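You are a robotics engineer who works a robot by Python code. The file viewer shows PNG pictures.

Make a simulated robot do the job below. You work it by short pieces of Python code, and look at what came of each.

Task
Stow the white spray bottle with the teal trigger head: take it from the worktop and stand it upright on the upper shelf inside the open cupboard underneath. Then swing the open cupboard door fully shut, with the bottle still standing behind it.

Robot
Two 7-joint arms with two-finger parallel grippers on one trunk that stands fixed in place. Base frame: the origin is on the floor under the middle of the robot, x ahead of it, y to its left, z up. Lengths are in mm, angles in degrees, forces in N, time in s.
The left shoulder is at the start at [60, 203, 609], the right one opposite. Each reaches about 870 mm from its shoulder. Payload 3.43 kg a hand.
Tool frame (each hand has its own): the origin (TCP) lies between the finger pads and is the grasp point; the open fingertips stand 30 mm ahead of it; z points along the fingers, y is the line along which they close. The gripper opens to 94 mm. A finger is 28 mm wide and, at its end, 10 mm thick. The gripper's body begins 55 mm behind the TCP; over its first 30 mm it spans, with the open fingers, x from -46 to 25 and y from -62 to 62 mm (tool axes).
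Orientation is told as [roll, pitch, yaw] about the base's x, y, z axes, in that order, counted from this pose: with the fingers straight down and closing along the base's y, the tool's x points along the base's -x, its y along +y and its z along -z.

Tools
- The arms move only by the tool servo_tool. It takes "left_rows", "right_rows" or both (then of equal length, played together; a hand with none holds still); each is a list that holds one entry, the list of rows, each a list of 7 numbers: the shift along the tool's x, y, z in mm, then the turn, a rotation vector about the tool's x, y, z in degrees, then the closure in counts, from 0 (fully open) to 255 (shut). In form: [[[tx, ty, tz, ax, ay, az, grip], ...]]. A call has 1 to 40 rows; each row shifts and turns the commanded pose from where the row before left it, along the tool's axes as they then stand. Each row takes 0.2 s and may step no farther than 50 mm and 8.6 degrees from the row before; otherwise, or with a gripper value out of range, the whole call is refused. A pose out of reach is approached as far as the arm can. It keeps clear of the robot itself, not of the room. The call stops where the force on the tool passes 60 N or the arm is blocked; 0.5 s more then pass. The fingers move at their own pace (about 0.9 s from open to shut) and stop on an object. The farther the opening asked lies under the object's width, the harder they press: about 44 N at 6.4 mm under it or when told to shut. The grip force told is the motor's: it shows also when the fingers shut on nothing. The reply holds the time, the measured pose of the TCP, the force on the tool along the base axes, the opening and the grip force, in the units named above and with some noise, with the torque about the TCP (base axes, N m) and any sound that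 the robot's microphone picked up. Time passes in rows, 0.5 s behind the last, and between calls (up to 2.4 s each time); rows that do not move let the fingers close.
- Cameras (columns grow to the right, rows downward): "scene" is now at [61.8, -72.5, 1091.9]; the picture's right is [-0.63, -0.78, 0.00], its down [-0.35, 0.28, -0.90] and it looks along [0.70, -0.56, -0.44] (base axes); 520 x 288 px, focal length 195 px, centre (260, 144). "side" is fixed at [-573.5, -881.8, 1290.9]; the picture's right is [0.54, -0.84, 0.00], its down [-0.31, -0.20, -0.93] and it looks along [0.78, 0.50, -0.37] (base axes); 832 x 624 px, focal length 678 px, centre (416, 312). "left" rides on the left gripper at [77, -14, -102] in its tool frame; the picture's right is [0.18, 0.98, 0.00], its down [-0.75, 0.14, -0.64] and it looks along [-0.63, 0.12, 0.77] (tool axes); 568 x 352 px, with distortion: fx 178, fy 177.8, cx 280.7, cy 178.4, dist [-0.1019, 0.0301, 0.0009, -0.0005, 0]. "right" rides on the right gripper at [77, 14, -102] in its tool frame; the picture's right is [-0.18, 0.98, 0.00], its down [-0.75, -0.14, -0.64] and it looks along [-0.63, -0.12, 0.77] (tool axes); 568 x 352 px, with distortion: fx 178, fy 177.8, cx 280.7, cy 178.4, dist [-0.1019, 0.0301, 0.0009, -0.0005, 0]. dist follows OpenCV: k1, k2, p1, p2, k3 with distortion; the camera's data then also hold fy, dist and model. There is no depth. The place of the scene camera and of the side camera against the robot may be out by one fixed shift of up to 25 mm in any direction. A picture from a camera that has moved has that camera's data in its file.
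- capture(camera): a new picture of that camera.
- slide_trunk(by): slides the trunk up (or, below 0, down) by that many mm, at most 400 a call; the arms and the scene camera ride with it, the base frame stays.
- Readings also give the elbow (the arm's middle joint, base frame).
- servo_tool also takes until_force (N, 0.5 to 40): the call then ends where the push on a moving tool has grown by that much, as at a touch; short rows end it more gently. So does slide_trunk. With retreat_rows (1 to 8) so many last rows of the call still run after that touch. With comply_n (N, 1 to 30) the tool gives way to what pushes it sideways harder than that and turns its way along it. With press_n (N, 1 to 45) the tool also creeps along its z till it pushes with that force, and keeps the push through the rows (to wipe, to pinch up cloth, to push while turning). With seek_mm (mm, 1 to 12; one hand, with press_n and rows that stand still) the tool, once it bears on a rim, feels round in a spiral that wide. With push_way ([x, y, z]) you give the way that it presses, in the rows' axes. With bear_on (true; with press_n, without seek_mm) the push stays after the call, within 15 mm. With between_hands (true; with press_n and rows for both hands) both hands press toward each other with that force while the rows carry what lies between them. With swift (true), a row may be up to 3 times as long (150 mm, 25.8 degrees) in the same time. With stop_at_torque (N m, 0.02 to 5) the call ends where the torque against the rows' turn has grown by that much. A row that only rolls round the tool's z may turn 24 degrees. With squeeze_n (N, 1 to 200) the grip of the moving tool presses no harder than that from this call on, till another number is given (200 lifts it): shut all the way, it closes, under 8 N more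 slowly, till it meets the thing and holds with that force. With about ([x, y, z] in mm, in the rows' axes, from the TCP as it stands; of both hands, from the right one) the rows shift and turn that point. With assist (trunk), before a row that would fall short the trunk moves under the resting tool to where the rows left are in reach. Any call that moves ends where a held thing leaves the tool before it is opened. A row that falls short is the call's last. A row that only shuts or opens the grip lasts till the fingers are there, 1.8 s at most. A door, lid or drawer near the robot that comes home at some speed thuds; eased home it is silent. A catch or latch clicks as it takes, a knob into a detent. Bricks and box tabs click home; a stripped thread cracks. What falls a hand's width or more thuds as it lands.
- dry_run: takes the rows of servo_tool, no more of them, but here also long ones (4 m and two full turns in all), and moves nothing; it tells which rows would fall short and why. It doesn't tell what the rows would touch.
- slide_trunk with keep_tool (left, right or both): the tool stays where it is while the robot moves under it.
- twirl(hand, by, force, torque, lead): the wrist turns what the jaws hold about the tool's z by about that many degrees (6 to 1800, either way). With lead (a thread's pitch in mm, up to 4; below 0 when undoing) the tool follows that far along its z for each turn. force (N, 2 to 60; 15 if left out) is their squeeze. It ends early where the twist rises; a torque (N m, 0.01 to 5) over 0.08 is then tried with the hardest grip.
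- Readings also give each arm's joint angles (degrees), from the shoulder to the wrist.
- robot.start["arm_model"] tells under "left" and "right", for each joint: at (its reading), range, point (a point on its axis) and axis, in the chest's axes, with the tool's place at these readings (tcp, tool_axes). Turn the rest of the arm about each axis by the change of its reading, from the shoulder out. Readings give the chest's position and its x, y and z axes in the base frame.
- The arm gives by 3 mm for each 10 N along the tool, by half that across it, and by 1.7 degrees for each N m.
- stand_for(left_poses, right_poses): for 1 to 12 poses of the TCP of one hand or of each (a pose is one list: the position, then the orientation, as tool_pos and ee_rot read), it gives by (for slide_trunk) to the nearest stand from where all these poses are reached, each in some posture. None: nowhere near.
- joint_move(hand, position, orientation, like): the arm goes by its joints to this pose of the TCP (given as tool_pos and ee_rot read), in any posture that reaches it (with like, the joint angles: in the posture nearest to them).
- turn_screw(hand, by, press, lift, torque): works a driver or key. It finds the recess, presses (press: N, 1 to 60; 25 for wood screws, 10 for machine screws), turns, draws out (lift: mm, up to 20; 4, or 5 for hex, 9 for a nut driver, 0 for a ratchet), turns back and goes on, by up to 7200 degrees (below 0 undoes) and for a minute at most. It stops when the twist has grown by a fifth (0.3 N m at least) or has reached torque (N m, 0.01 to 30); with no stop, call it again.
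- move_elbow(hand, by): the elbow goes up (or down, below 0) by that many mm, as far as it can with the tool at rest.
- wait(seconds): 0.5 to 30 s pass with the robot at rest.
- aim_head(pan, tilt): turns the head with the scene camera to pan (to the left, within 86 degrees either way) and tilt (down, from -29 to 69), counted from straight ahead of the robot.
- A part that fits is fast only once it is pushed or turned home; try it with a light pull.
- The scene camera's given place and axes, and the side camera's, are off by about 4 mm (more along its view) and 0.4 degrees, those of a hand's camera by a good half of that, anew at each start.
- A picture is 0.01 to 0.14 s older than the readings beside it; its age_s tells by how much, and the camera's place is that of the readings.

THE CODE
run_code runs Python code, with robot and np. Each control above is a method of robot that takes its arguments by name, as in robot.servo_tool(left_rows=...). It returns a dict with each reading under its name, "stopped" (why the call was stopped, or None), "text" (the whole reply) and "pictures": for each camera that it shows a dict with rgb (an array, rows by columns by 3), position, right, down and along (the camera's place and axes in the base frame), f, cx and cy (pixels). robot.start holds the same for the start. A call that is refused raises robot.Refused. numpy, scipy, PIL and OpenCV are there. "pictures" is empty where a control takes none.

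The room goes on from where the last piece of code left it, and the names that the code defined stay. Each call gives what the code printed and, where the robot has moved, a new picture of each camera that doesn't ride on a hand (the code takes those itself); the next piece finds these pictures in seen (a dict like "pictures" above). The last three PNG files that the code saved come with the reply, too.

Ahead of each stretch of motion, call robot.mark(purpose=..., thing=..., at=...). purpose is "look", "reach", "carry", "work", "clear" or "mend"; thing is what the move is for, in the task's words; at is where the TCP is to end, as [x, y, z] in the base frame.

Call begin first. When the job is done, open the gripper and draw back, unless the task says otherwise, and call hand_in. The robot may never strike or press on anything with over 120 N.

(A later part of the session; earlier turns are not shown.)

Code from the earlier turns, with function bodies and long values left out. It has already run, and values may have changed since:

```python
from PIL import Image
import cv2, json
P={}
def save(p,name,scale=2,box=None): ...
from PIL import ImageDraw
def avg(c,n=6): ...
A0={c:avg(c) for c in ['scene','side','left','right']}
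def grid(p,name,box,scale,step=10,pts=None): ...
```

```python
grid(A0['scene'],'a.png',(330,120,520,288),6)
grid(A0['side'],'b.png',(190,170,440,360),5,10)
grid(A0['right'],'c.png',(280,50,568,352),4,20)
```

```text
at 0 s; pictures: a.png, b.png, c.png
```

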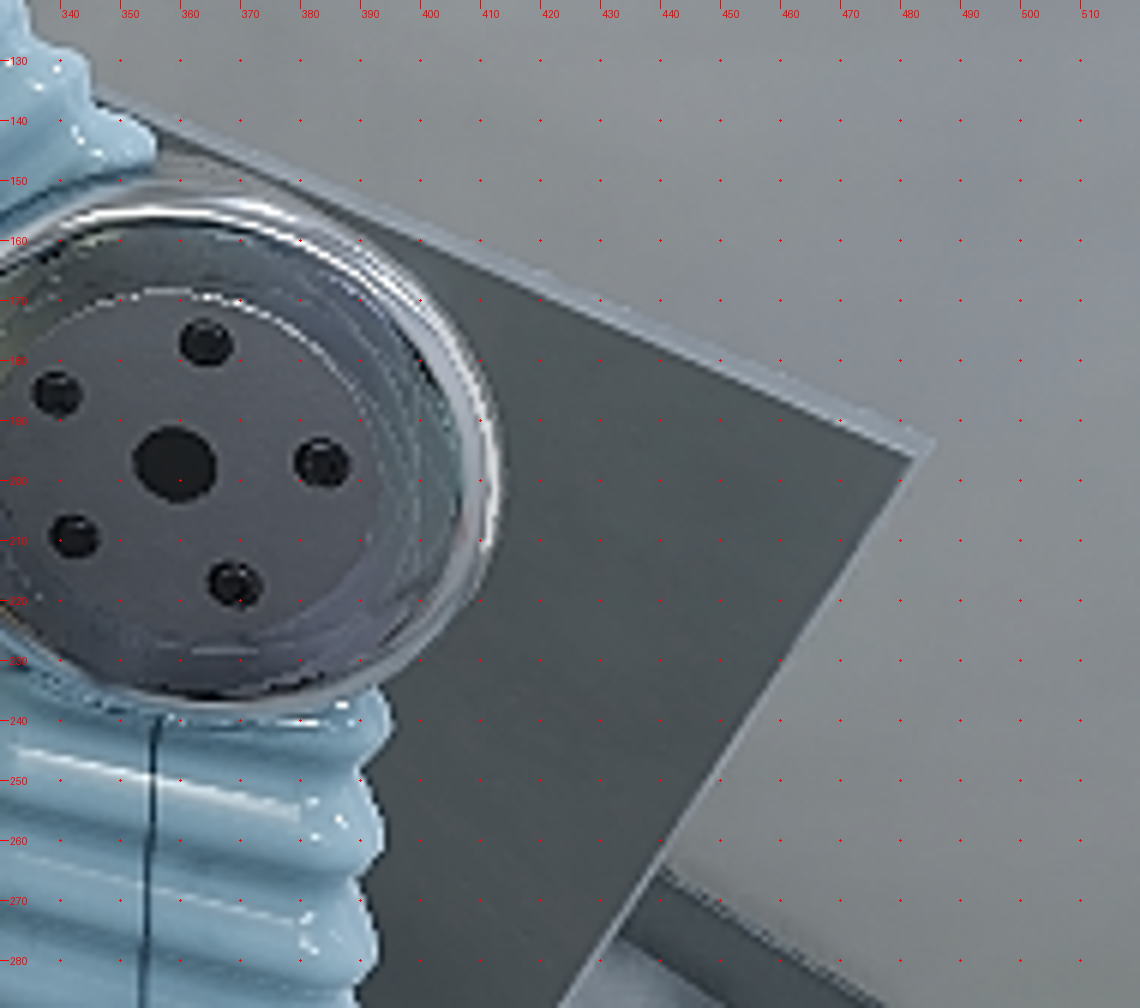

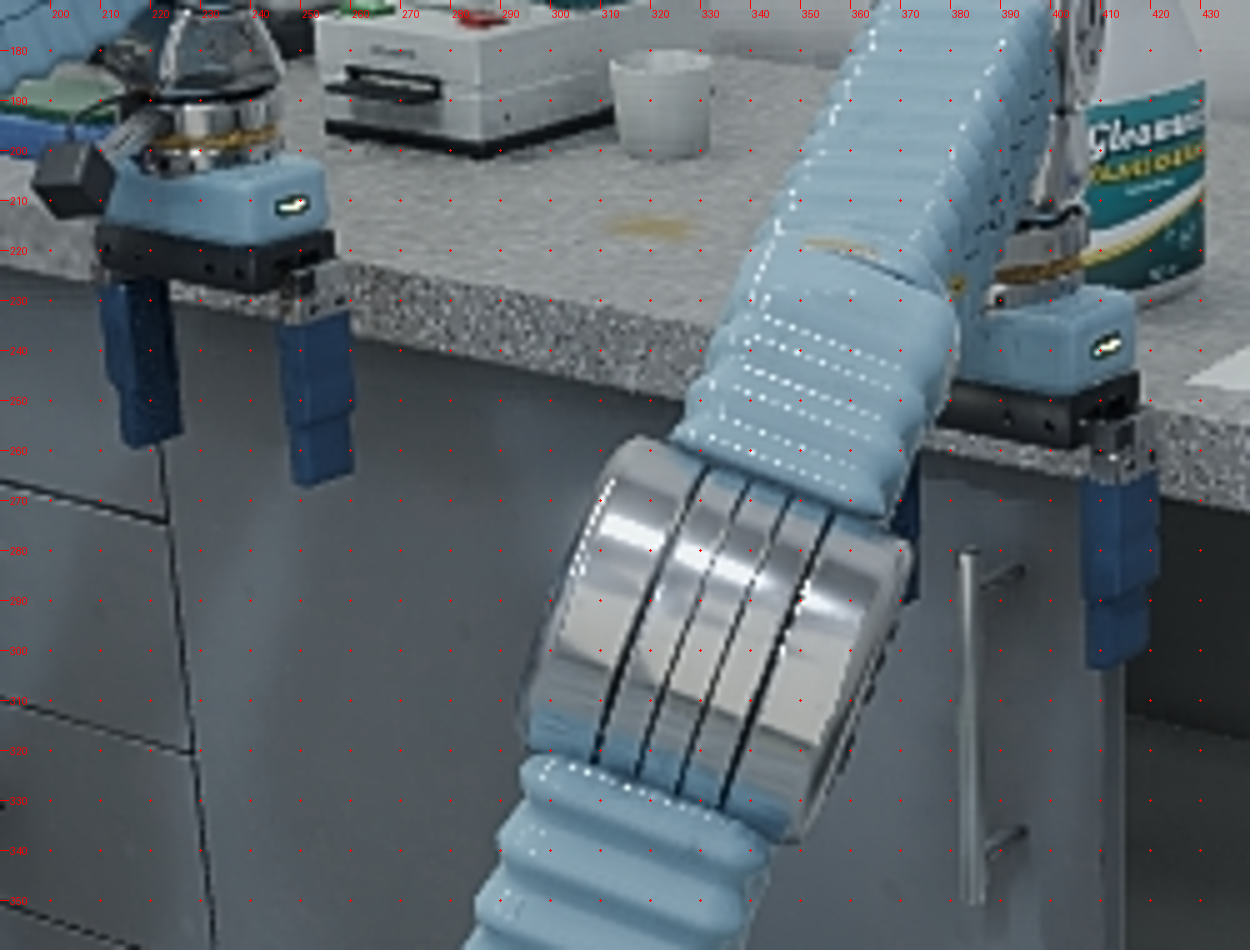

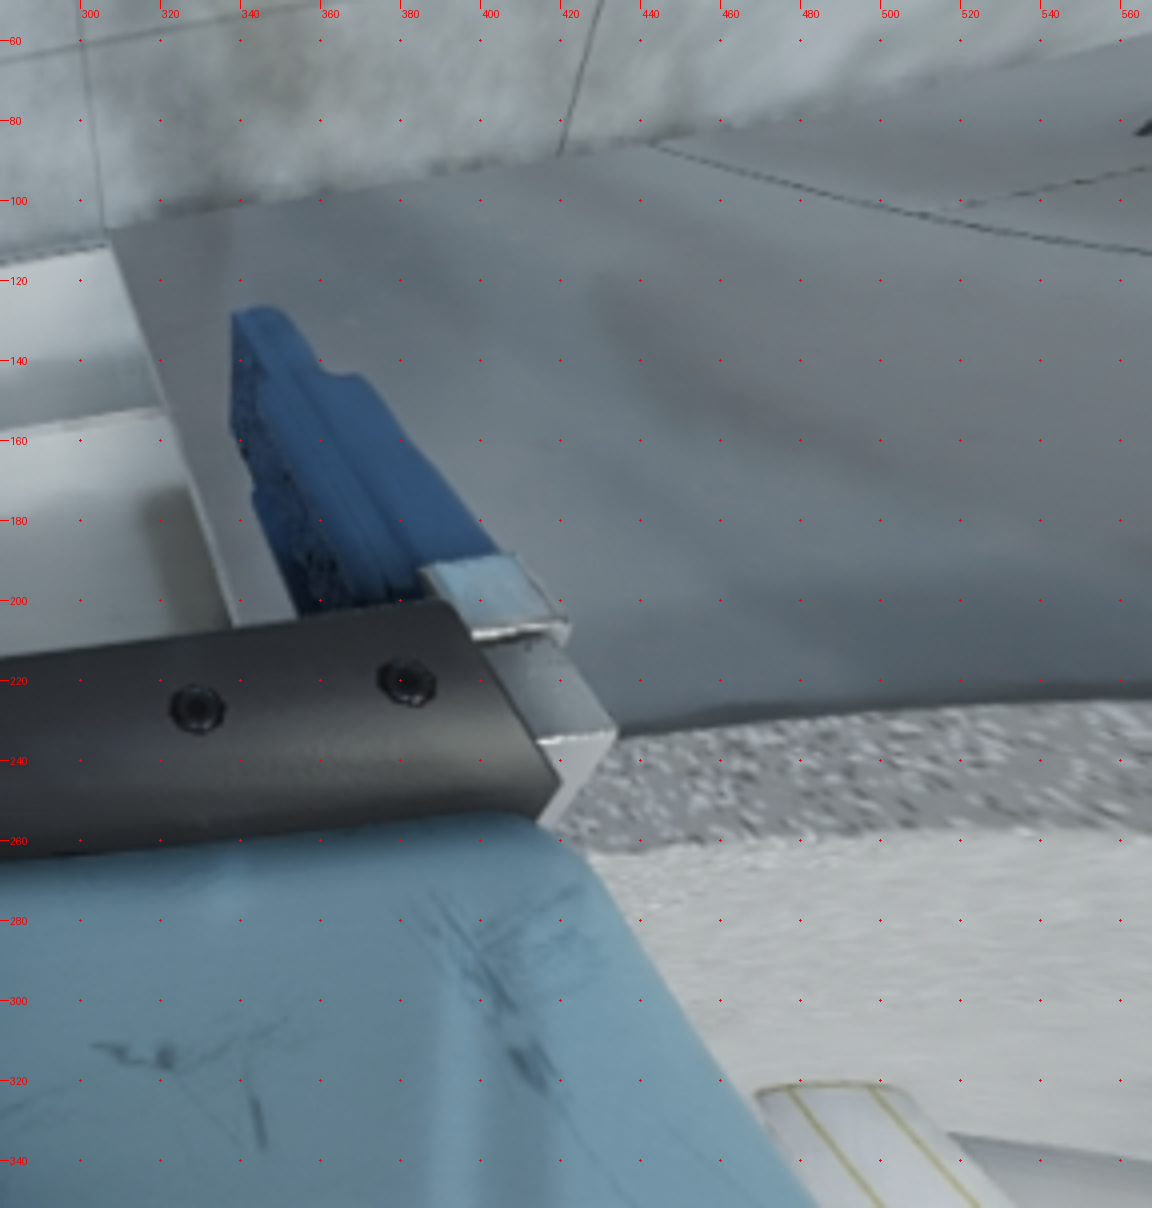

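```python
from scipy.spatial.transform import Rotation as Rot
from scipy.optimize import least_squares
np.set_printoptions(precision=1,suppress=True,linewidth=160)
CORR={}
def camof(p,corr=None):
    R=np.array([p['right'],p['down'],p['along']],float).T; t=np.array(p['position'],float)
    if corr is not None:
        t=t+corr[:3]; R=R@Rot.from_rotvec(np.radians(corr[3:6])).as_matrix()
    return R,t
def proj(p,X,corr=None):
    R,t=camof(p,corr); X=np.atleast_2d(np.array(X,float)); c=(X-t)@R
    x=c[:,0]/c[:,2]; y=c[:,1]/c[:,2]
    if 'dist' in p:
        k1,k2,p1,p2,k3=p['dist']; r2=x*x+y*y; k=1+k1*r2+k2*r2**2+k3*r2**3
        x,y=x*k+2*p1*x*y+p2*(r2+2*x*x), y*k+p1*(r2+2*y*y)+2*p2*x*y
    return np.stack([p['f']*x+p['cx'],p.get('fy',p['f'])*y+p['cy']],1)
def ray(p,uv,corr=None):
    R,t=camof(p,corr)
    x=(uv[0]-p['cx'])/p['f']; y=(uv[1]-p['cy'])/p.get('fy',p['f'])
    if 'dist' in p:
        k1,k2,p1,p2,k3=p['dist']; x0,y0=x,y
        for i in range(40):
            r2=x*x+y*y; k=1+k1*r2+k2*r2**2
            xn=(x0-(2*p1*x*y+p2*(r2+2*x*x)))/k; yn=(y0-(p1*(r2+2*y*y)+2*p2*x*y))/k
            x=(x+xn)/2;y=(y+yn)/2
    d=R@np.array([x,y,1.]); return t,d/np.linalg.norm(d)
def onplane(p,uv,ax,val,corr=None):
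    t,d=ray(p,uv,corr); return t+d*(val-t[ax])/d[ax]
def tri(rs):
    A=np.zeros((3,3));b=np.zeros(3)
    for t,d in rs:
        M=np.eye(3)-np.outer(d,d);A+=M;b+=M@t
    X=np.linalg.solve(A,b); return X,[round(float(np.linalg.norm(np.cross(X-t,d))),1) for t,d in rs]
pts={'htop':{'scene':(134.3,177.7),'side':(383.8,280.3),'left':(73.5,198)},
'hbot':{'scene':(150,226),'side':(384.8,350.3),'left':(143,142.5)},
'dci':{'scene':(482,196.3),'side':(484.7,463)},
'dco':{'scene':(486,193),'side':(497,468)},
'pap1':{'scene':(144,121),'side':(456.5,230.2)},
'pap2':{'scene':(159.5,134.3),'side':(427,246.5)},
'noz':{'scene':(67.2,21),'side':(395.3,116)},
'trig':{'scene':(80,53.3),'side':(400.5,143.6)},
'cdb':{'side':(411,515.3),'right':(306.5,107),'left':(194,99.5)},
'shr':{'scene':(285,173),'right':(155.5,180.5)},
'dhb':{'scene':(286,225.3),'right':(187.5,131.5),'left':(54.5,72.7)},
'post1':{'side':(394,283.7),'left':(99,205)},
'post2':{'side':(394.5,336.2),'left':(142.5,162)},
}
known=[('scene',(182.3,187.5),[423.2,-151,827.7]),('scene',(226,169),[423.2,-255,827.7]),('side',(413.5,302.3),[423.2,-255,827.7]),('side',(254.3,265.5),[426,151.5,826.4]),('side',(220.5,257.7),[426,255.5,826.4])]
# lines parallel to furniture front
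lines={'wtop':[('side',(430,252.3)),('side',(520,269.3)),('side',(700,301.5)),('side',(270,223.7)),('scene',(130,148)),('scene',(160,141)),('left',(20,256)),('left',(120,261.5)),('right',(440,263)),('right',(540,257.5)),('right',(20,297)),('right',(120,286.5))],
'wbot':[('side',(430,270.8)),('side',(500,285)),('side',(660,315.7)),('side',(270,239)),('scene',(130,162)),('scene',(160,154)),('scene',(240,131.7)),('left',(20,224.5)),('left',(120,233)),('right',(440,234)),('right',(540,225.3)),('right',(100,266)),('right',(135,263))],
'shelf':[('side',(416,390.3)),('side',(530,425.5)),('scene',(170,229.3)),('scene',(230,199.3)),('scene',(280,175.3)),('right',(240,165.5)),('right',(318,153.5))],
'shelfb':[('side',(416,396)),('side',(526,430.7)),('scene',(172,232.6)),('scene',(240,198.7))],
'bottom':[('side',(416,507.5)),('side',(480,533.7)),('scene',(188,286.5)),('scene',(280,223))],
}
cams=['scene','side','left','right']
X0={k:tri([ray(A0[c],uv) for c,uv in v.items()]) for k,v in pts.items()}
for k in X0: print(k,X0[k])
for c,uv,X in known: print(c,uv,proj(A0[c],X))
def unpack(v):
    C={c:v[6*i:6*i+6] for i,c in enumerate(cams)}; o=24
    X={k:v[o+3*i:o+3*i+3] for i,k in enumerate(pts)}; o+=3*len(pts)
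    L={k:v[o+2*i:o+2*i+2] for i,k in enumerate(lines)}; return C,X,L,v[-1]
def res(v):
    C,X,L,yaw=unpack(v); r=[]
    for c in cams:
        s=(14,.4) if c in('scene','side') else (2.5,.3)
        r+=list(C[c][:3]/s[0])+list(C[c][3:]/s[1])
    for k,o in pts.items():
        for c,uv in o.items(): r+=list((proj(A0[c],X[k],C[c])[0]-uv)/.7)
    for c,uv,Xk in known: r+=list((proj(A0[c],Xk,C[c])[0]-uv)/1.0)
    dl=np.array([-np.sin(np.radians(yaw)),np.cos(np.radians(yaw)),0])
    for k,o in lines.items():
        P_=np.array([L[k][0],-300,L[k][1]])
        for c,uv in o:
            t,d=ray(A0[c],uv,C[c]); n=np.cross(P_-t,dl); n/=np.linalg.norm(n); r.append(n@d*A0[c]['f']/.7)
    return np.array(r)
v0=np.r_[np.zeros(24),np.concatenate([X0[k][0] for k in pts]),[600,850,600,810,630,480,630,460,620,100],0]
s=least_squares(res,v0,loss='soft_l1'); CORR,XX,LL,yaw=unpack(s.x)
print(CORR);print(XX);print(LL,yaw);print(s.fun)
```

```text
htop (array([570.8, -74.3, 800.1]), [5.8, 5.0, 4.7])
hbot (array([570.6, -72.9, 633.4]), [5.0, 3.1, 3.1])
dci (array([  23.1, -593.1,  836.7]), [3.8, 3.8])
dco (array([  19.8, -610.3,  838.1]), [4.0, 4.0])
pap1 (array([ 741.3, -154.7,  887.5]), [2.3, 2.3])
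pap2 (array([ 598.1, -164.1,  887.1]), [1.3, 1.3])
noz (array([ 640.1,  -60.4, 1140.6]), [3.5, 3.5])
trig (array([ 655.7,  -61.9, 1083.1]), [2.7, 2.7])
cdb (array([ 609.9, -127. ,  184.4]), [13.7, 1.9, 13.3])
shr (array([ 686.6, -757.6,  452.9]), [3.5, 3.5])
dhb (array([ 625.6, -727.2,  132.9]), [10.1, 7.9, 6.1])
post1 (array([610.1, -69.4, 780.5]), [3.6, 3.6])
post2 (array([609.4, -70. , 654.4]), [1.6, 1.6])
scene (182.3, 187.5) [[181.4 186.7]]
scene (226, 169) [[224.6 169.5]]
side (413.5, 302.3) [[419.  307.6]]
side (254.3, 265.5) [[261.  270.9]]
side (220.5, 257.7) [[227.1 263.1]]
{'scene': array([ 9.7, -0.7, -5.3,  0. , -0.1, -0.5]), 'side': array([  8.3,  -2.9, -18.1,   0.2,   0.2,  -0.2]), 'left': array([ 0.5, -0.1,  2.7,  0. ,  0.2,  0.1]), 'right': array([-0.4, -1.2, -0.7,  0.1, -0.3,  0.1])}
{'htop': array([579.6, -79.4, 792.3]), 'hbot': array([580.5, -78. , 622.9]), 'dci': array([  31.3, -601.8,  828.1]), 'dco': array([  28. , -618.9,  829.7]), 'pap1': array([ 763.9, -154.7,  874.2]), 'pap2': array([ 618.2, -164.9,  873.4]), 'noz': array([ 658.9,  -58.6, 1130.2]), 'trig': array([ 676.3,  -59.8, 1072. ]), 'cdb': array([ 615.3, -129.1,  166.6]), 'shr': array([ 655.9, -713.9,  491.7]), 'dhb': array([ 626. , -726.3,  136.8]), 'post1': array([619.7, -78.2, 771.8]), 'post2': array([619.6, -78.2, 643.6])}
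{'wtop': array([553.4, 883.4]), 'wbot': array([602.3, 826.6]), 'shelf': array([645.4, 505. ]), 'shelfb': array([644.4, 489.7]), 'bottom': array([620.3, 190.2])} 0.15148450090133758
[ 0.7 -0.  -0.4  0.1 -0.2 -1.2  0.6 -0.2 -1.3  0.5  0.4 -0.5  0.2 -0.   1.1  0.   0.7  0.3 -0.2 -0.5 -0.3  0.2 -0.9  0.4 -0.2  0.   0.1  0.  -0.  -0.1 -0.2
 -0.1 -0.3  0.6 -0.3  0.4  0.   0.   0.  -0.   0.   0.   0.  -0.  -0.1 -0.3 -0.   0.2  0.1  0.6  0.1 -0.4  0.   0.1 -0.  -0.1  0.1  0.3 -0.1 -0.4  0.6 -0.5
 -0.3 -0.   3.7 -3.6 -0.3  0.6 -0.3  0.3  0.  -1.9  0.  -0.6  0.2 -0.1 -0.2  0.4 -0.1  0.3 -0.3  0.5 -0.2  0.6 -0.1 -1.   0.4  0.3 -0.2 -0.2  0.2  0.2  0.1
  0.2  0.3 -0.5  0.5 -0.6  0.2 -0.3 -0.2  0.3  0.1 -0.1 -0.4  0.2 -0.1 -0.5  0.8  0.  -0.  -0.5 -0.7 -0.1  0.1  0.  -0.1  0.7  0.2  0.2 -0.6  1.2  1.2 -0.1
 -0.8  0.   0.5 -0.5  0.5 -0.5  0.2 -0.2  0.1 -0.1]
at 0 s; pictures: none, as the robot has not moved
```

```python
pts['cdb']={'side':(411,515.3),'right':(306.5,107)}
pts['f1']={'right':(300.6,61.2),'left':(211.2,51.2)}
pts['f2']={'right':(183.8,88.7),'scene':(306.5,263)}
pts['f3']={'right':(434.3,36.3),'left':(336,76.5)}
X0={k:tri([ray(A0[c],uv) for c,uv in v.items()]) for k,v in pts.items()}
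print({k:X0[k] for k in ['f1','f2','f3']})
def res2(v):
    C,X,L,yaw=unpack(v); r=list(res(v))
    r+=list((C['scene'][:3]-C['side'][:3])/7)
    r+=[(L['wtop'][0]-L['wbot'][0])/1,(X['pap1'][2]-L['wtop'][1])/1,(X['pap2'][2]-L['wtop'][1])/1,(L['shelf'][0]-L['shelfb'][0])/1,X['shr'][0]-L['shelf'][0],X['shr'][2]-L['shelf'][1]]
    r+=[X[k][2] for k in ['f1','f2','f3']]
    r+=list(X['htop'][:2]-X['hbot'][:2])+[X['cdb'][2]-X['dhb'][2],X['cdb'][0]-X['post1'][0],X['dci'][2]-X['dco'][2],(X['dci'][2]+3-L['wbot'][1])/2]
    return np.array(r)
v0=np.r_[np.zeros(24),np.concatenate([X0[k][0] for k in pts]),[600,865,600,825,640,500,640,485,620,180],0]
s=least_squares(res2,v0,loss='soft_l1'); CORR,XX,LL,yaw=unpack(s.x)
print(CORR)
for k in XX: print(k,XX[k])
print(LL,yaw);print(s.fun)
zt=LL['wtop'][1]
for uv in [(99,134.5),(104,137.3),(110,137.3),(117,135),(122.5,130)]: print('base scene',onplane(A0['scene'],uv,2,zt,CORR['scene']))
for uv in [(60,286),(76,284.5),(92,287),(108,295)]: print('base left',onplane(A0['left'],uv,2,zt,CORR['left']))
for uv in [(418,231.5),(426,229),(430.5,226)]: print('base side',onplane(A0['side'],uv,2,zt,CORR['side']))
zd=XX['dci'][2]
for uv in [(484.7,463),(497,468),(683,321.5),(695,324)]: print('door top',onplane(A0['side'],uv,2,zd,CORR['side']))
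print('wt corner',onplane(A0['side'],(701,301.7),2,zt,CORR['side']),onplane(A0['side'],(746,235),2,zt,CORR['side']))
zs=LL['shelf'][1]
print('shelf back',onplane(A0['side'],(420,313),2,zs,CORR['side']),onplane(A0['scene'],(240,145),2,zs,CORR['scene']))
```

```text
{'f1': (array([ 451.2, -114.9,    4.3]), [1.6, 1.6]), 'f2': (array([ 465.7, -765.6,  -91.4]), [0.9, 0.9]), 'f3': (array([447.8, 475.1,  15.7]), [1.9, 1.9])}
{'scene': array([10.7, -2.9, -6.2,  0. , -0.3, -0.6]), 'side': array([10.1, -2.9, -8. , -0.2,  0.1, -0. ]), 'left': array([ 0.4, -0.1,  0.7, -0. , -0.1,  0.1]), 'right': array([-1.1,  0.1, -1.1,  0.1, -0.3,  0. ])}
htop [578.5 -79.8 792.2]
hbot [578.7 -79.3 623.1]
dci [  34.7 -600.6  829.9]
dco [  31.7 -617.6  830.5]
pap1 [ 767.6 -153.8  871.2]
pap2 [ 620.6 -164.5  871.3]
noz [ 662.   -58.2 1129. ]
trig [ 679.2  -59.4 1070.6]
cdb [ 618.4 -124.4  155.2]
shr [ 648.4 -701.8  500.6]
dhb [ 618.7 -712.4  155.2]
post1 [618.4 -79.3 771.4]
post2 [618.1 -79.5 643.3]
f1 [ 449.9 -116.9   -0. ]
f2 [ 447.6 -716.4   -0. ]
f3 [449.2 480.8   0. ]
{'wtop': array([586.2, 870.9]), 'wbot': array([586.4, 833.5]), 'shelf': array([648.3, 500.5]), 'shelfb': array([648.4, 484.5]), 'bottom': array([630.1, 175.2])} 0.3382642602472877
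[ 0.8 -0.2 -0.4  0.  -0.8 -1.6  0.7 -0.2 -0.6 -0.5  0.4 -0.1  0.1 -0.   0.3 -0.  -0.2  0.2 -0.4  0.  -0.4  0.4 -0.8  0.2 -0.  -0.1 -0.2 -0.2  0.3  0.1  0.4
 -0.1 -0.1  0.2 -0.4 -0.   0.4 -0.2  0.1 -0.4 -0.3  0.2 -0.   0.3 -0.2  0.1  0.1  0.4 -0.1  0.8  0.3  0.1  0.   0.  -0.  -0.   0.1  0.3 -0.1 -0.3  0.2  0.2
  0.5  0.2 -0.3  0.9 -0.4  0.1 -0.2 -2.   0.1 -0.5  0.1 -0.2 -0.2  0.3 -0.1  0.2 -0.1  0.2 -0.1  0.2  0.1  0.1 -0.1 -0.1 -0.2 -0.7 -0.6 -0.5 -0.2 -0.2  0.2
  0.2 -0.4 -1.   0.4  0.3 -0.4  0.2  0.2  0.3  0.1  0.3  0.9  0.2  1.2 -0.1 -0.7 -1.1 -0.5 -0.3 -0.1 -0.2 -0.7 -0.1 -0.8 -1.3  0.  -0.6  0.1 -0.3 -0.5  0.4
  0.7  0.5  0.3  0.7  0.3  0.2 -0.7  1.6  1.7  0.4 -1.4 -0.4  0.4 -0.7  0.8 -0.2  0.3 -0.3 -0.   0.   0.1 -0.   0.3 -0.3  0.2  0.3 -0.   0.1  0.1 -0.  -0.
  0.  -0.2 -0.5  0.  -0.1 -0.6 -0.3]
base scene [721.8 -36.7 870.9]
base scene [691.6 -46.2 870.9]
base scene [682.2 -58.5 870.9]
base scene [688.9 -74.5 870.9]
base scene [721.3 -90.6 870.9]
base left [691.4 -89.  870.9]
base left [683.4 -65.  870.9]
base left [693.1 -48.7 870.9]
base left [733.6 -43.8 870.9]
base side [713.  -83.3 870.9]
base side [741.5 -87.3 870.9]
base side [770.1 -82.1 870.9]
door top [  34.1 -600.8  829.9]
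door top [  32.9 -617.   829.9]
door top [ 592.1 -698.3  829.9]
door top [ 591.7 -718.1  829.9]
wt corner [ 593.  -721.3  870.9] [1086.  -721.4  870.9]
shelf back [1068.8  132.2  500.5] [1067.4 -699.3  500.5]
at 0 s; pictures: none, as the robot has not moved
```

```python
from scipy.interpolate import CubicSpline, PchipInterpolator
R0=np.diag([-1.,1,-1])
def Rof(rpy): return Rot.from_euler('xyz',rpy,degrees=True).as_matrix()@R0
def rpyof(R): return Rot.from_matrix(R@R0.T).as_euler('xyz',degrees=True)
LAST=robot.start
def cur(): return np.r_[LAST['right_tool_pos'],LAST['right_ee_rot']].astype(float)
def torows(poses,grip,start=None):
    p=cur() if start is None else np.array(start,float); rows=[]
    g=np.broadcast_to(grip,(len(poses),))
    for q,gi in zip(poses,g):
        R=Rof(p[3:]); d=R.T@(q[:3]-p[:3]); w=Rot.from_matrix(R.T@Rof(q[3:])).as_rotvec(degrees=True)
        rows.append([*map(float,d),*map(float,w),int(gi)]); p=q
    return rows
def path(wps,v=35,w=6.5,ramp=3):
    W=np.array(wps,float)
    seg=[max(np.linalg.norm(b[:3]-a[:3])/v,np.degrees(Rot.from_matrix(Rof(a[3:]).T@Rof(b[3:])).magnitude())/w) for a,b in zip(W[:-1],W[1:])]
    f=PchipInterpolator(np.r_[0,np.cumsum(seg)],W); D=f(np.linspace(0,sum(seg),400))
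    ds=[max(np.linalg.norm(b[:3]-a[:3])/v,np.degrees(Rot.from_matrix(Rof(a[3:]).T@Rof(b[3:])).magnitude())/w)+1e-9 for a,b in zip(D[:-1],D[1:])]
    S=np.r_[0,np.cumsum(ds)]
    n=1
    while True:
        sp=np.array([min(1,(i+.7)/ramp,(n-i-.3)/ramp) for i in range(n)])
        if sp.sum()>=S[-1]: break
        n+=1
    u=np.cumsum(sp)/sp.sum()*S[-1]
    return np.stack([np.interp(u,S,D[:,k]) for k in range(6)],1)
AM=robot.start['arm_model']['right']
def fk(q,chest=(1.2,.5,607.8)):
    Pp=np.array(AM['point']+[AM['tcp']],float); Ax=np.array(AM['axis'],float); T=np.array(AM['tool_axes'],float).T
    for i in range(7):
        Rm=Rot.from_rotvec(Ax[i]/np.linalg.norm(Ax[i])*np.radians(q[i]-AM['at'][i])).as_matrix()
        Pp[i+1:]=(Pp[i+1:]-Pp[i])@Rm.T+Pp[i]; Ax[i+1:]=Ax[i+1:]@Rm.T; T=Rm@T
    return Pp+np.array(chest),T,Ax
wps=[cur(),[500,-110,945,0,-40,-3],[610,-54,985,0,-70,-5],[717,-63,951,0,-70,-5],[700,-68,980,0,-70,-5],[520,-200,975,0,-70,-8],[500,-320,800,0,-70,-8],[505,-370,610,0,-70,-8],[760,-370,600,0,-70,-8],[760,-370,581,0,-70,-8]]
W=np.array(wps,float)
r=robot.dry_run(right_rows=[torows(W[1:],0)]); print(r)
r=robot.dry_run(right_rows=[torows(path(W[:3]),0)]); print(r)
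```

```text
{'stopped': None, 'text': 'every row is in reach', 'every row is in reach': '', 'pictures': {}}
{'stopped': None, 'text': 'every row is in reach', 'every row is in reach': '', 'pictures': {}}
at 0 s; pictures: scene, side
```

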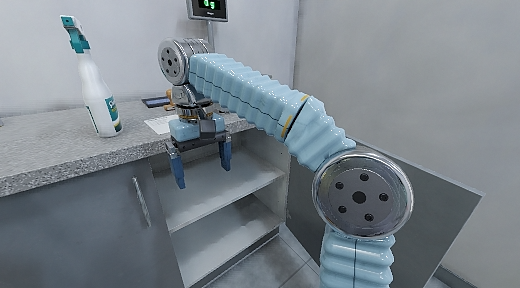

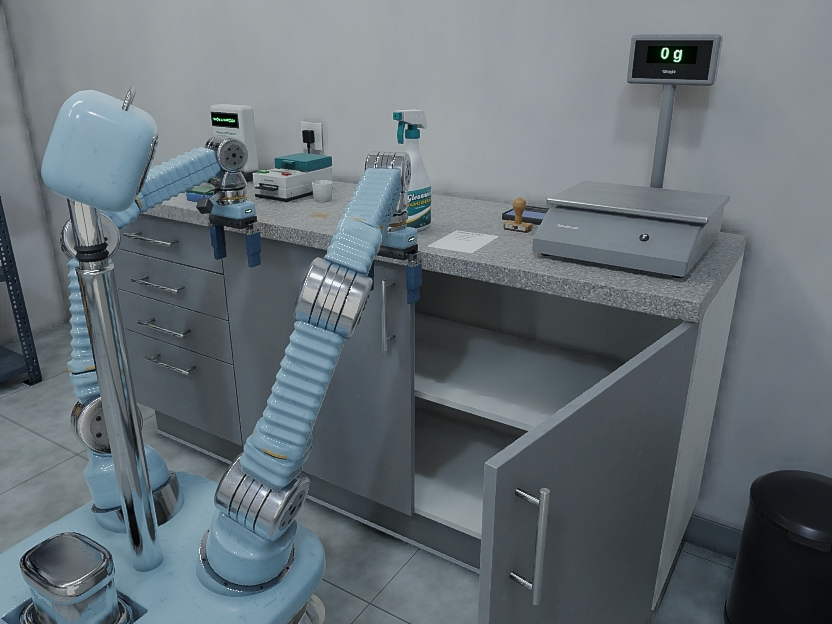

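```python
col,e=tri([ray(A0['scene'],(80,45),CORR['scene']),ray(A0['side'],(412.5,134),CORR['side'])]);print(col,e, np.degrees(np.arctan2(*(col-XX['noz'])[[1,0]])))
lab,e=tri([ray(A0['scene'],(105,99.3),CORR['scene']),ray(A0['side'],(407,191.3),CORR['side'])]);print(lab,e)
for uv in [(412,109.5),(426,127),(418.5,148),(423,162),(429,178),(431,186),(431,220),(406,150)]: print(uv,onplane(A0['side'],uv,1,col[1],CORR['side']))
lo,hi=np.array(AM['range']).T
def ik(q,pose,chest=(1.2,.5,607.8),n=30):
    q=np.array(q,float)
    for i in range(n):
        Pp,T,Ax=fk(q,chest)
        e=np.r_[pose[:3]-Pp[7],Rot.from_matrix(Rof(pose[3:])@T.T).as_rotvec()*300]
        if np.linalg.norm(e)<.2: break
        J=np.array([np.r_[np.cross(Ax[k],Pp[7]-Pp[k]),Ax[k]*300] for k in range(7)]).T
        q=np.clip(q+np.degrees(J.T@np.linalg.solve(J@J.T+100*np.eye(6),e)),lo,hi)
    return q,np.linalg.norm(e)
q=np.array(AM['at'])
for i,p in enumerate(path(W)):
    q,e=ik(q,p)
    if i%2==0: print(p,q,fk(q)[0][3],round(e,1))
```

```text
[ 720.3  -63.7 1086.7] [0.5, 0.5] -5.381028451020738
[680.1 -75.1 968.7] [0.3, 0.3]
(412, 109.5) [ 718.5  -63.7 1138.1]
(426, 127) [ 776.8  -63.7 1095.5]
(418.5, 148) [ 745.3  -63.7 1053. ]
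(423, 162) [ 764.8  -63.7 1019.2]
(429, 178) [791.8 -63.7 978.4]
(431, 186) [801.2 -63.7 958.1]
(431, 220) [802.7 -63.7 875.8]
(406, 150) [ 694.1  -63.7 1055.1]
[ 424.6 -199.2  861.6    0.    -1.4   -0.2] [-10.2   9.3  16.8  70.2 -22.2 107.8  21.4] [ 146.3 -291.7  931. ] 0.1
[ 436.8 -175.8  885.2    0.   -10.7   -0.9] [-13.8   9.   18.8  68.8 -26.3 102.9  25.5] [ 141.8 -286.3  933.6] 0.0
[ 460.7 -145.7  914.1    0.   -23.5   -1.8] [-18.3   9.8  20.9  67.2 -33.9  95.4  30.7] [ 142.6 -277.4  935.6] 0.0
[ 490.5 -117.8  938.7    0.   -36.3   -2.7] [-22.3  11.3  22.   67.1 -43.   86.7  35.9] [ 147.2 -267.7  936.5] 0.0
[522.2 -92.4 958.3   0.  -49.   -3.6] [-25.3  12.9  22.   68.9 -53.3  76.7  42.3] [ 152.5 -258.8  936.7] 0.0
[558.1 -68.8 975.    0.  -61.8  -4.5] [-27.9  15.5  20.6  70.7 -65.7  66.9  50.6] [ 163.6 -247.2  935.1] 0.0
[619.3 -54.1 984.2   0.  -70.   -5. ] [-28.3  23.5  18.5  63.3 -74.6  59.8  53.3] [ 202.2 -221.   922.9] 0.0
[685.  -57.8 964.1   0.  -70.   -5. ] [-25.6  33.3  18.1  50.6 -73.7  56.3  47.7] [ 250.7 -196.1  896.6] 0.1
[701.1 -67.7 979.6   0.  -70.   -5. ] [-25.7  38.3  19.5  38.5 -71.4  58.5  39.4] [ 270.3 -179.1  881.7] 0.1
[639.4 -98.  979.5   0.  -70.   -5.7] [-22.6  22.1  18.6  63.5 -72.2  55.7  50.1] [ 203.6 -238.5  920.7] 0.1
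[ 581.6 -135.4  978.3    0.   -70.    -6.8] [-20.1   9.6  18.3  78.7 -70.7  54.2  53.9] [ 141.2 -276.7  936.1] 0.0
[ 530.6 -181.3  976.2    0.   -70.    -7.9] [-17.2  -1.8  16.9  89.3 -66.5  51.4  52.5] [  79.4 -304.   938.2] 0.0
[ 510.8 -237.5  949.8    0.   -70.    -8. ] [-13.4 -10.1  11.2  98.6 -61.9  42.3  48.4] [  33.2 -319.3  932.6] 0.0
[ 504.  -275.9  893.2    0.   -70.    -8. ] [ -9.6 -15.1   5.6 110.2 -65.4  30.8  51.8] [   5.5 -324.3  927.2] 0.0
[ 500.6 -306.7  831.7    0.   -70.    -8. ] [ -2.8 -16.9   2.6 120.3 -78.3  19.2  63.4] [  -5.6 -319.9  926.8] 0.2
[ 500.1 -331.2  767.4    0.   -70.    -8. ] [  -0.5  -15.3   -3.7  128.5 -121.4   13.2  103.6] [   4.1 -321.8  927.9] 0.0
[ 501.  -349.6  701.1    0.   -70.    -8. ] [ -20.5  -11.7  -29.6  134.9 -158.7   20.3  135.3] [  29.5 -348.4  920.2] 0.1
[ 502.9 -365.3  634.     0.   -70.    -8. ] [ -69.9  -19.1  -81.3  138.7 -164.    32.5  128.5] [  56.7 -420.2  876.7] 0.2
[ 548.9 -370.   606.8    0.   -70.    -8. ] [ -94.3  -26.9 -103.   131.9 -161.8   37.   120.3] [ 107.4 -455.8  838.5] 0.0
[ 617.8 -370.   605.9    0.   -70.    -8. ] [-112.   -32.5 -115.4  119.  -155.8   35.7  112.6] [ 164.3 -459.2  814.6] 0.0
[ 686.7 -370.   605.1    0.   -70.    -8. ] [-125.3  -38.9 -123.9  104.4 -149.8   32.8  104.4] [ 218.1 -450.6  789.3] 0.0
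[ 752.  -370.   602.3    0.   -70.    -8. ] [-129.   -53.  -116.8   88.4 -139.9   34.4   81.4] [ 263.9 -456.7  722.5] 11.0
[ 760. -370.  581.    0.  -70.   -8.] [-129.   -58.5 -113.8   86.8 -142.8   36.1   78.4] [ 274.9 -459.   693.2] 0.6
at 0 s; pictures: none, as the robot has not moved
```

```python
def go(poses,grip,**kw):
    global LAST
    r=robot.servo_tool(right_rows=[torows(poses,grip)],**kw); LAST=r
    print('\n'.join(l for l in r['text'].split('\n') if not l.startswith('left_')))
    return r
pre=np.array([615,-53.8,982,0,-70,-5.4])
ps=path([cur(),[500,-110,945,0,-40,-3],pre])
robot.mark(purpose='reach',thing='white spray bottle with the teal trigger head',at=[712,-63,952])
r=go(ps,0)
A1={c:avg(c,4) for c in ['scene','side','right']}
grid(A1['right'],'a.png',(0,0,568,352),2.5,20)
grid(A1['side'],'b.png',(300,90,480,270),6)
grid(A1['scene'],'c.png',(40,0,200,160),6)
```

```text
clock: 4.0
right_tool_pos: [616.0, -54.8, 982.5]
right_ee_rot: [-0.2, -70.2, -5.2]
right_wrist_force: [-0.2, 0.0, 0.8]
right_ft_torque: [-0.01, 0.0, -0.01]
right_gripper_width: 93.9
right_gripper_force: 0.1
right_joint angles: [-30.0, 22.6, 16.6, 64.1, -74.3, 59.9, 54.0]
right_elbow: [197.3, -219.6, 924.0]
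right joints allow a turn about the tool's z of: [120.0, -220.0]
trunk travel left (down, up): [-164.0, 86.0]
chest position: [1.3, 0.8, 607.8]
chest axes: [[1.0, 0.0, -0.0021], [0.0, 1.0, -0.0004], [0.0021, 0.0004, 1.0]]
head pan, tilt: [-38.9, 26.2]
at 4 s; pictures: scene, side, a.png, b.png, c.png
```

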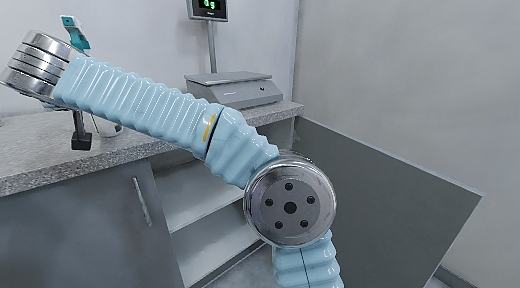

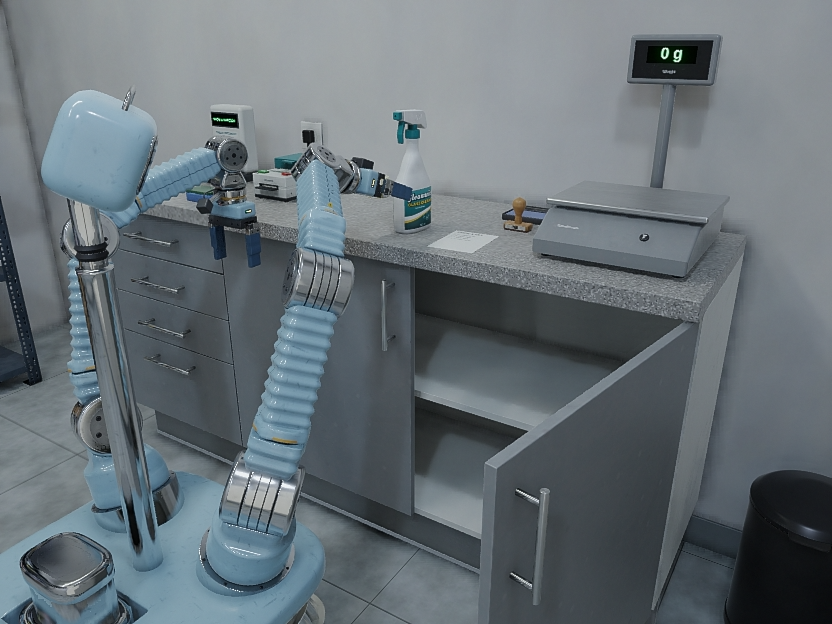

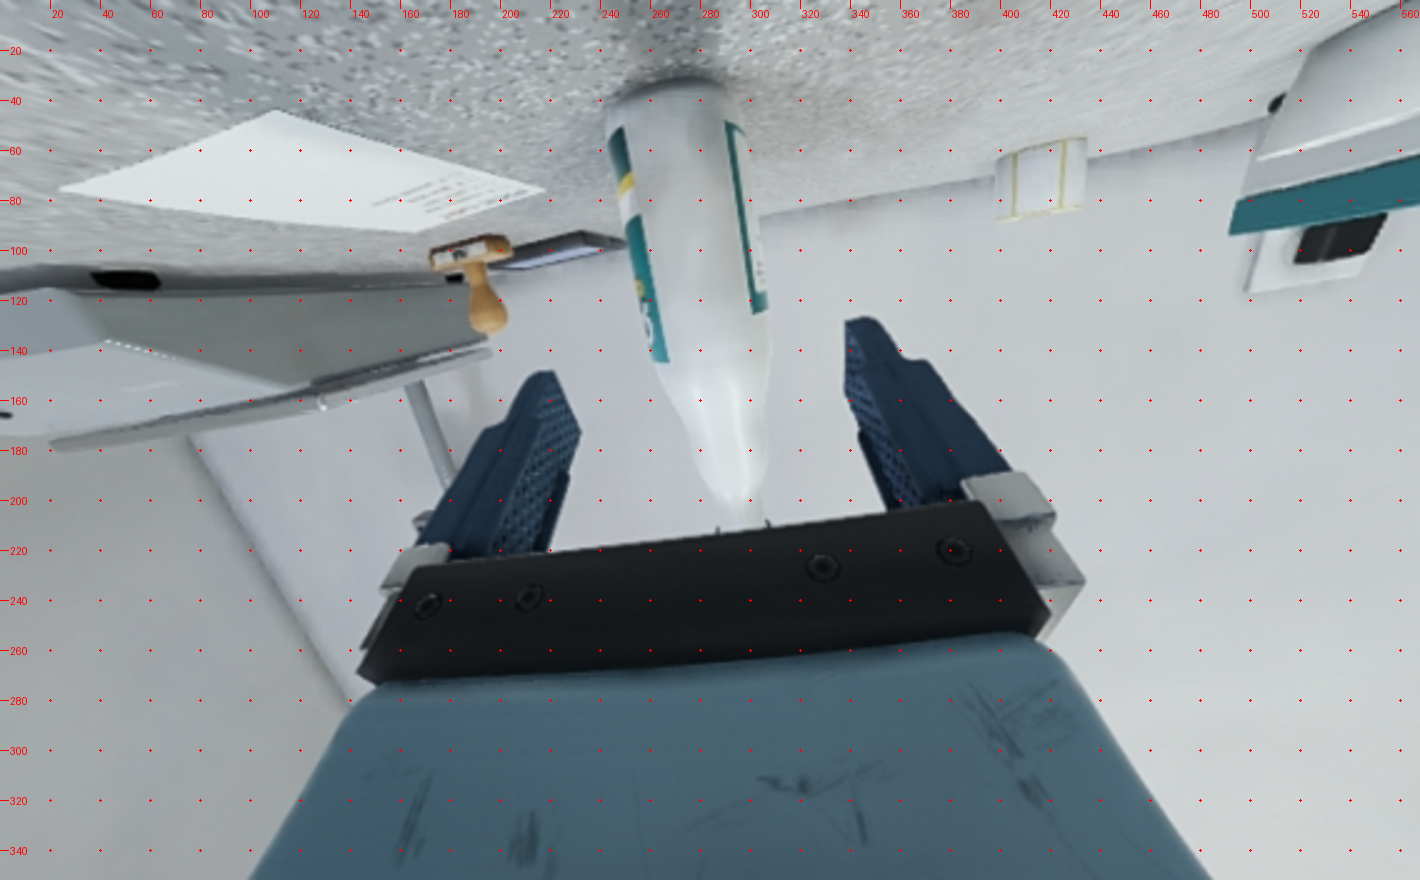

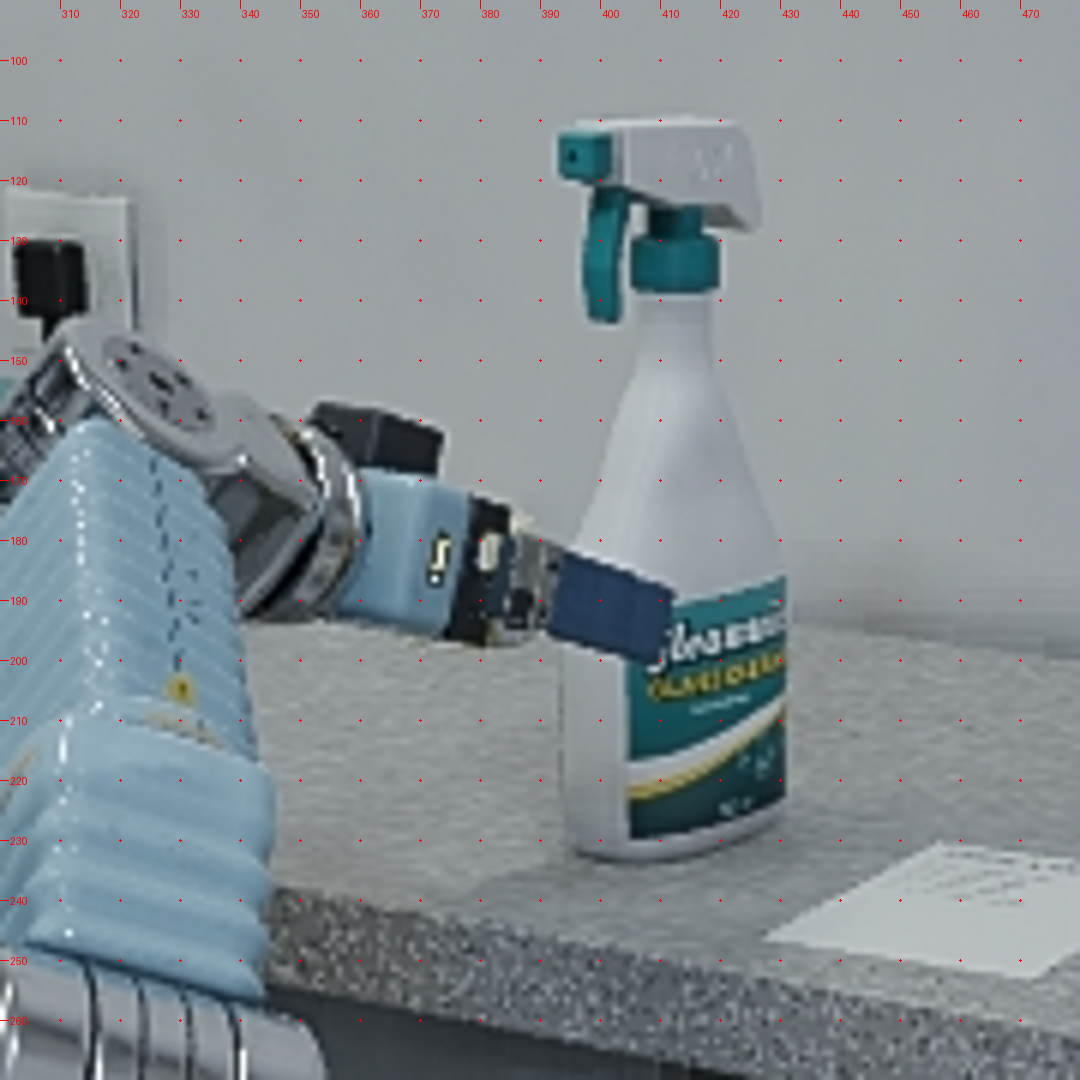

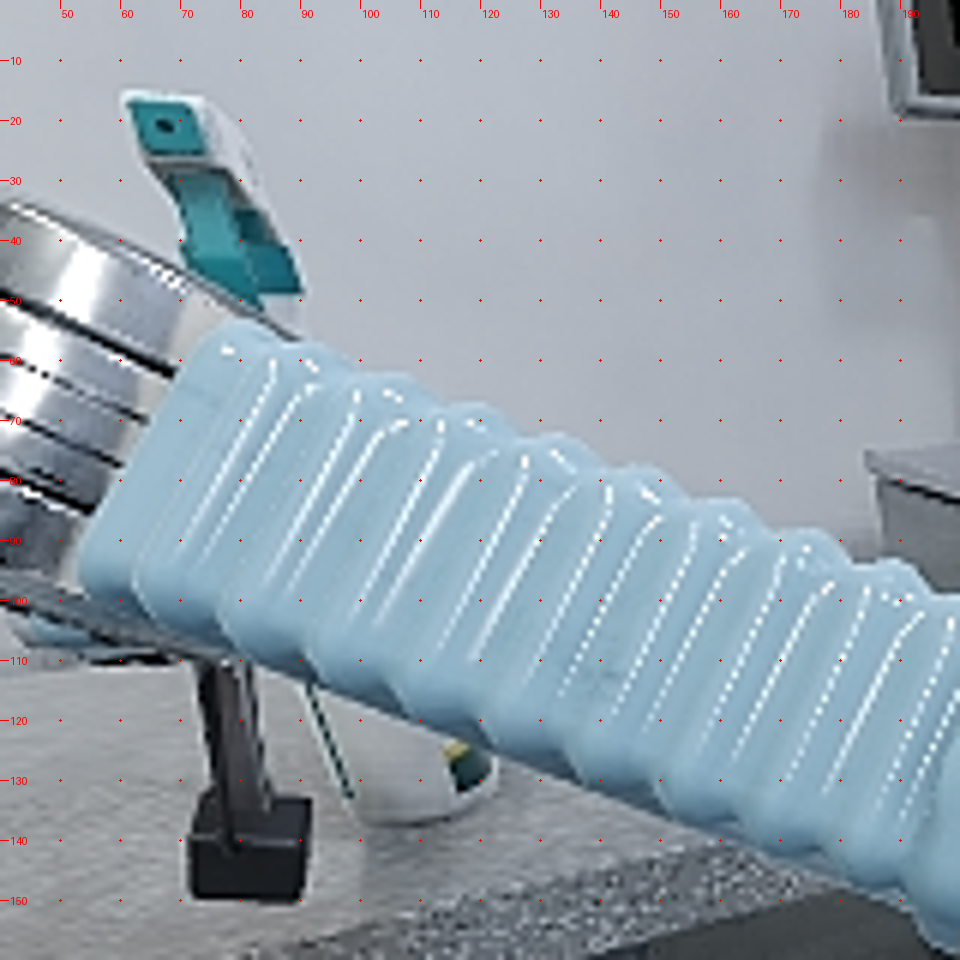

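```python
def T3(**o):
    rs=[]
    for k,uv in o.items():
        c=k[:-1]; A=globals()['A'+k[-1]]; rs.append(ray(A[c],uv,CORR[c]))
    return tri(rs)
print('lab top',T3(right1=(267.5,145),scene0=(105,99.3)))
print('lab bot',T3(right1=(249.5,50.5),scene0=(116,132),side1=(404.8,229.7)))
print('lab2 bot',T3(right1=(289.8,48.3),left0=(82.5,298.5)))
print('pap2',T3(right1=(110.5,43.7),side1=(427,246.5),scene0=(159.5,134.3)))
print('pap1',T3(right1=(218,75.7),side1=(456.5,230.2),scene0=(144,121)))
print('pap3',T3(right1=(24,75.5),side1=(472,252.7)))
print('pap4',T3(right1=(166,92.5),side1=(498.5,236.3)))
print('base front',onplane(A1['right'],(270,31),2,871,CORR['right']))
for uv in [(242.5,52),(297.5,52),(252,105),(305,100),(260,143),(308,137),(287,205),(305,203)]: print(uv,onplane(A1['right'],uv,0,715,CORR['right']))
print('cam housing',[onplane(A1['scene'],uv,0,494,CORR['scene']) for uv in [(72,150),(91,150),(92,133)]],A1['right']['position'])
# ellipse overlay
def ell(c,a,b,z,yaw):
    t=np.linspace(0,2*np.pi,24); Rz=Rot.from_euler('z',yaw,degrees=True).as_matrix()
    return np.stack([a*np.cos(t),b*np.sin(t),0*t],1)@Rz.T+[c[0],c[1],z]
E=np.vstack([ell((720.3,-63.7),48,26,z,-5.4) for z in (878,970)])
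grid(A1['side'],'b.png',(360,100,460,250),7,pts=proj(A1['side'],E,CORR['side']))
grid(A1['right'],'a.png',(200,0,360,230),5,pts=proj(A1['right'],E,CORR['right']))
```

```text
lab top (array([670.8, -75.9, 970.1]), [1.0, 1.0])
lab bot (array([670. , -75.2, 884.3]), [1.3, 1.7, 0.5])
lab2 bot (array([680.7, -40.9, 887.1]), [0.9, 0.9])
pap2 (array([ 620.3, -164.4,  871.6]), [1.3, 0.3, 1.5])
pap1 (array([ 765.1, -154.5,  871.6]), [1.4, 0.9, 0.7])
pap3 (array([ 627.8, -267.4,  871.4]), [1.5, 1.5])
pap4 (array([ 773. , -257.4,  870.8]), [0.9, 0.9])
base front [673.9 -55.3 871. ]
(242.5, 52) [715.  -96.  866.8]
(297.5, 52) [715.  -35.6 880.7]
(252, 105) [715.  -97.7 925.2]
(305, 100) [715.  -34.7 931.2]
(260, 143) [715.  -97.7 971.8]
(308, 137) [715.  -37.  973.6]
(287, 205) [ 715.   -77.8 1063.3]
(305, 203) [ 715.   -52.2 1062.4]
cam housing [array([494. ,  -8.6, 928.9]), array([494. , -31.5, 921.5]), array([494. , -41.6, 951.3])] [496.9 -30.  945.2]
at 4 s; pictures: b.png, a.png
```

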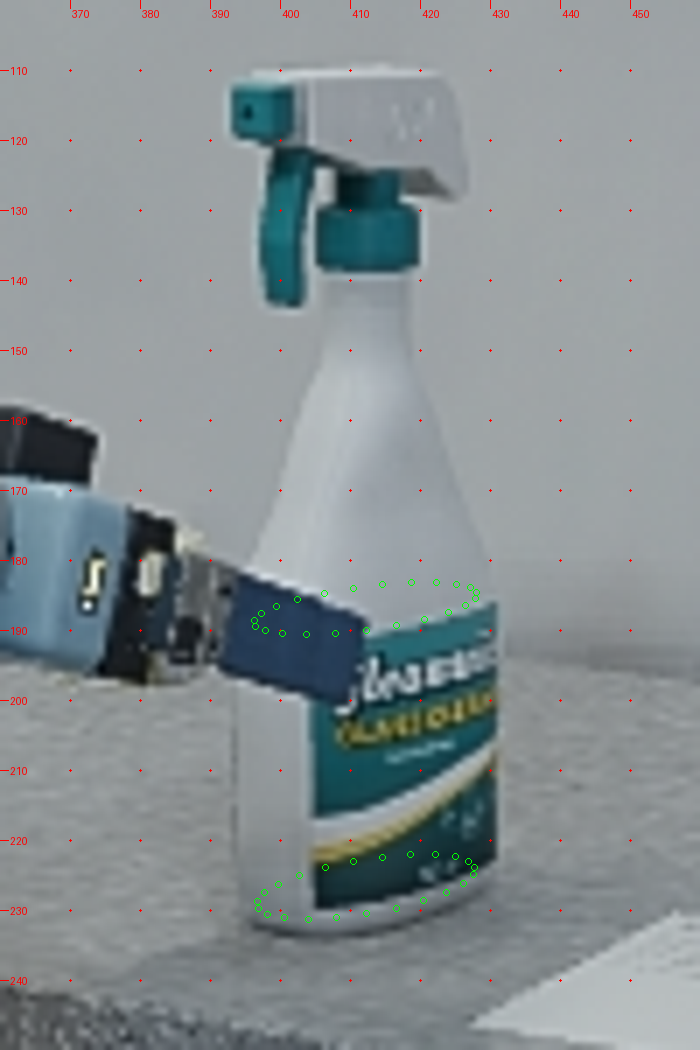

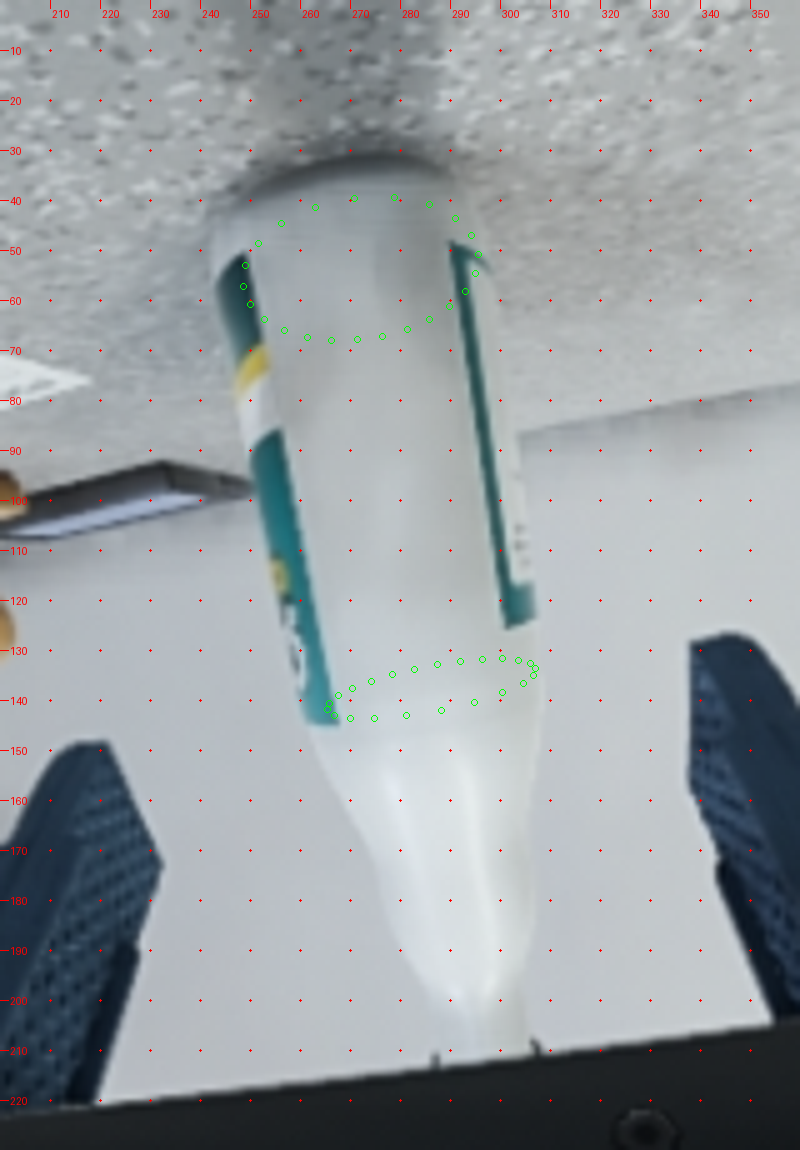

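```python
g=np.array([706,-64.8,952,0,-70,-5.8])
robot.mark(purpose='reach',thing='white spray bottle with the teal trigger head',at=list(g[:3]))
ps=path([cur(),g],v=22,ramp=3)
n=len(ps)
ps=np.vstack([ps,g,g])
r=go(ps,[0]*(n+1)+[255])
A2={c:avg(c,4) for c in ['scene','side','right']}
grid(A2['right'],'a.png',(0,0,568,352),2,20)
grid(A2['side'],'b.png',(300,90,480,270),6)
G=cur()
```

```text
clock: 7.0
right_tool_pos: [706.4, -65.7, 952.9]
right_ee_rot: [0.1, -69.9, -6.1]
right_wrist_force: [-1.0, 0.4, 0.2]
right_mean force: [-0.52, 0.06, 0.1]
right_ft_torque: [-0.02, -0.07, 0.01]
right_gripper_width: 59.3
right_gripper_force: 43.5
right_joint angles: [-25.9, 36.0, 15.3, 46.7, -71.9, 55.1, 46.1]
right_elbow: [263.9, -190.0, 887.6]
right joints allow a turn about the tool's z of: [130.0, -220.0]
trunk travel left (down, up): [-164.0, 86.0]
chest position: [1.5, 0.8, 607.7]
chest axes: [[1.0, 0.0, -0.0025], [0.0, 1.0, -0.0005], [0.0025, 0.0005, 1.0]]
head pan, tilt: [-38.9, 26.2]
at 7 s; pictures: scene, side, a.png, b.png
```

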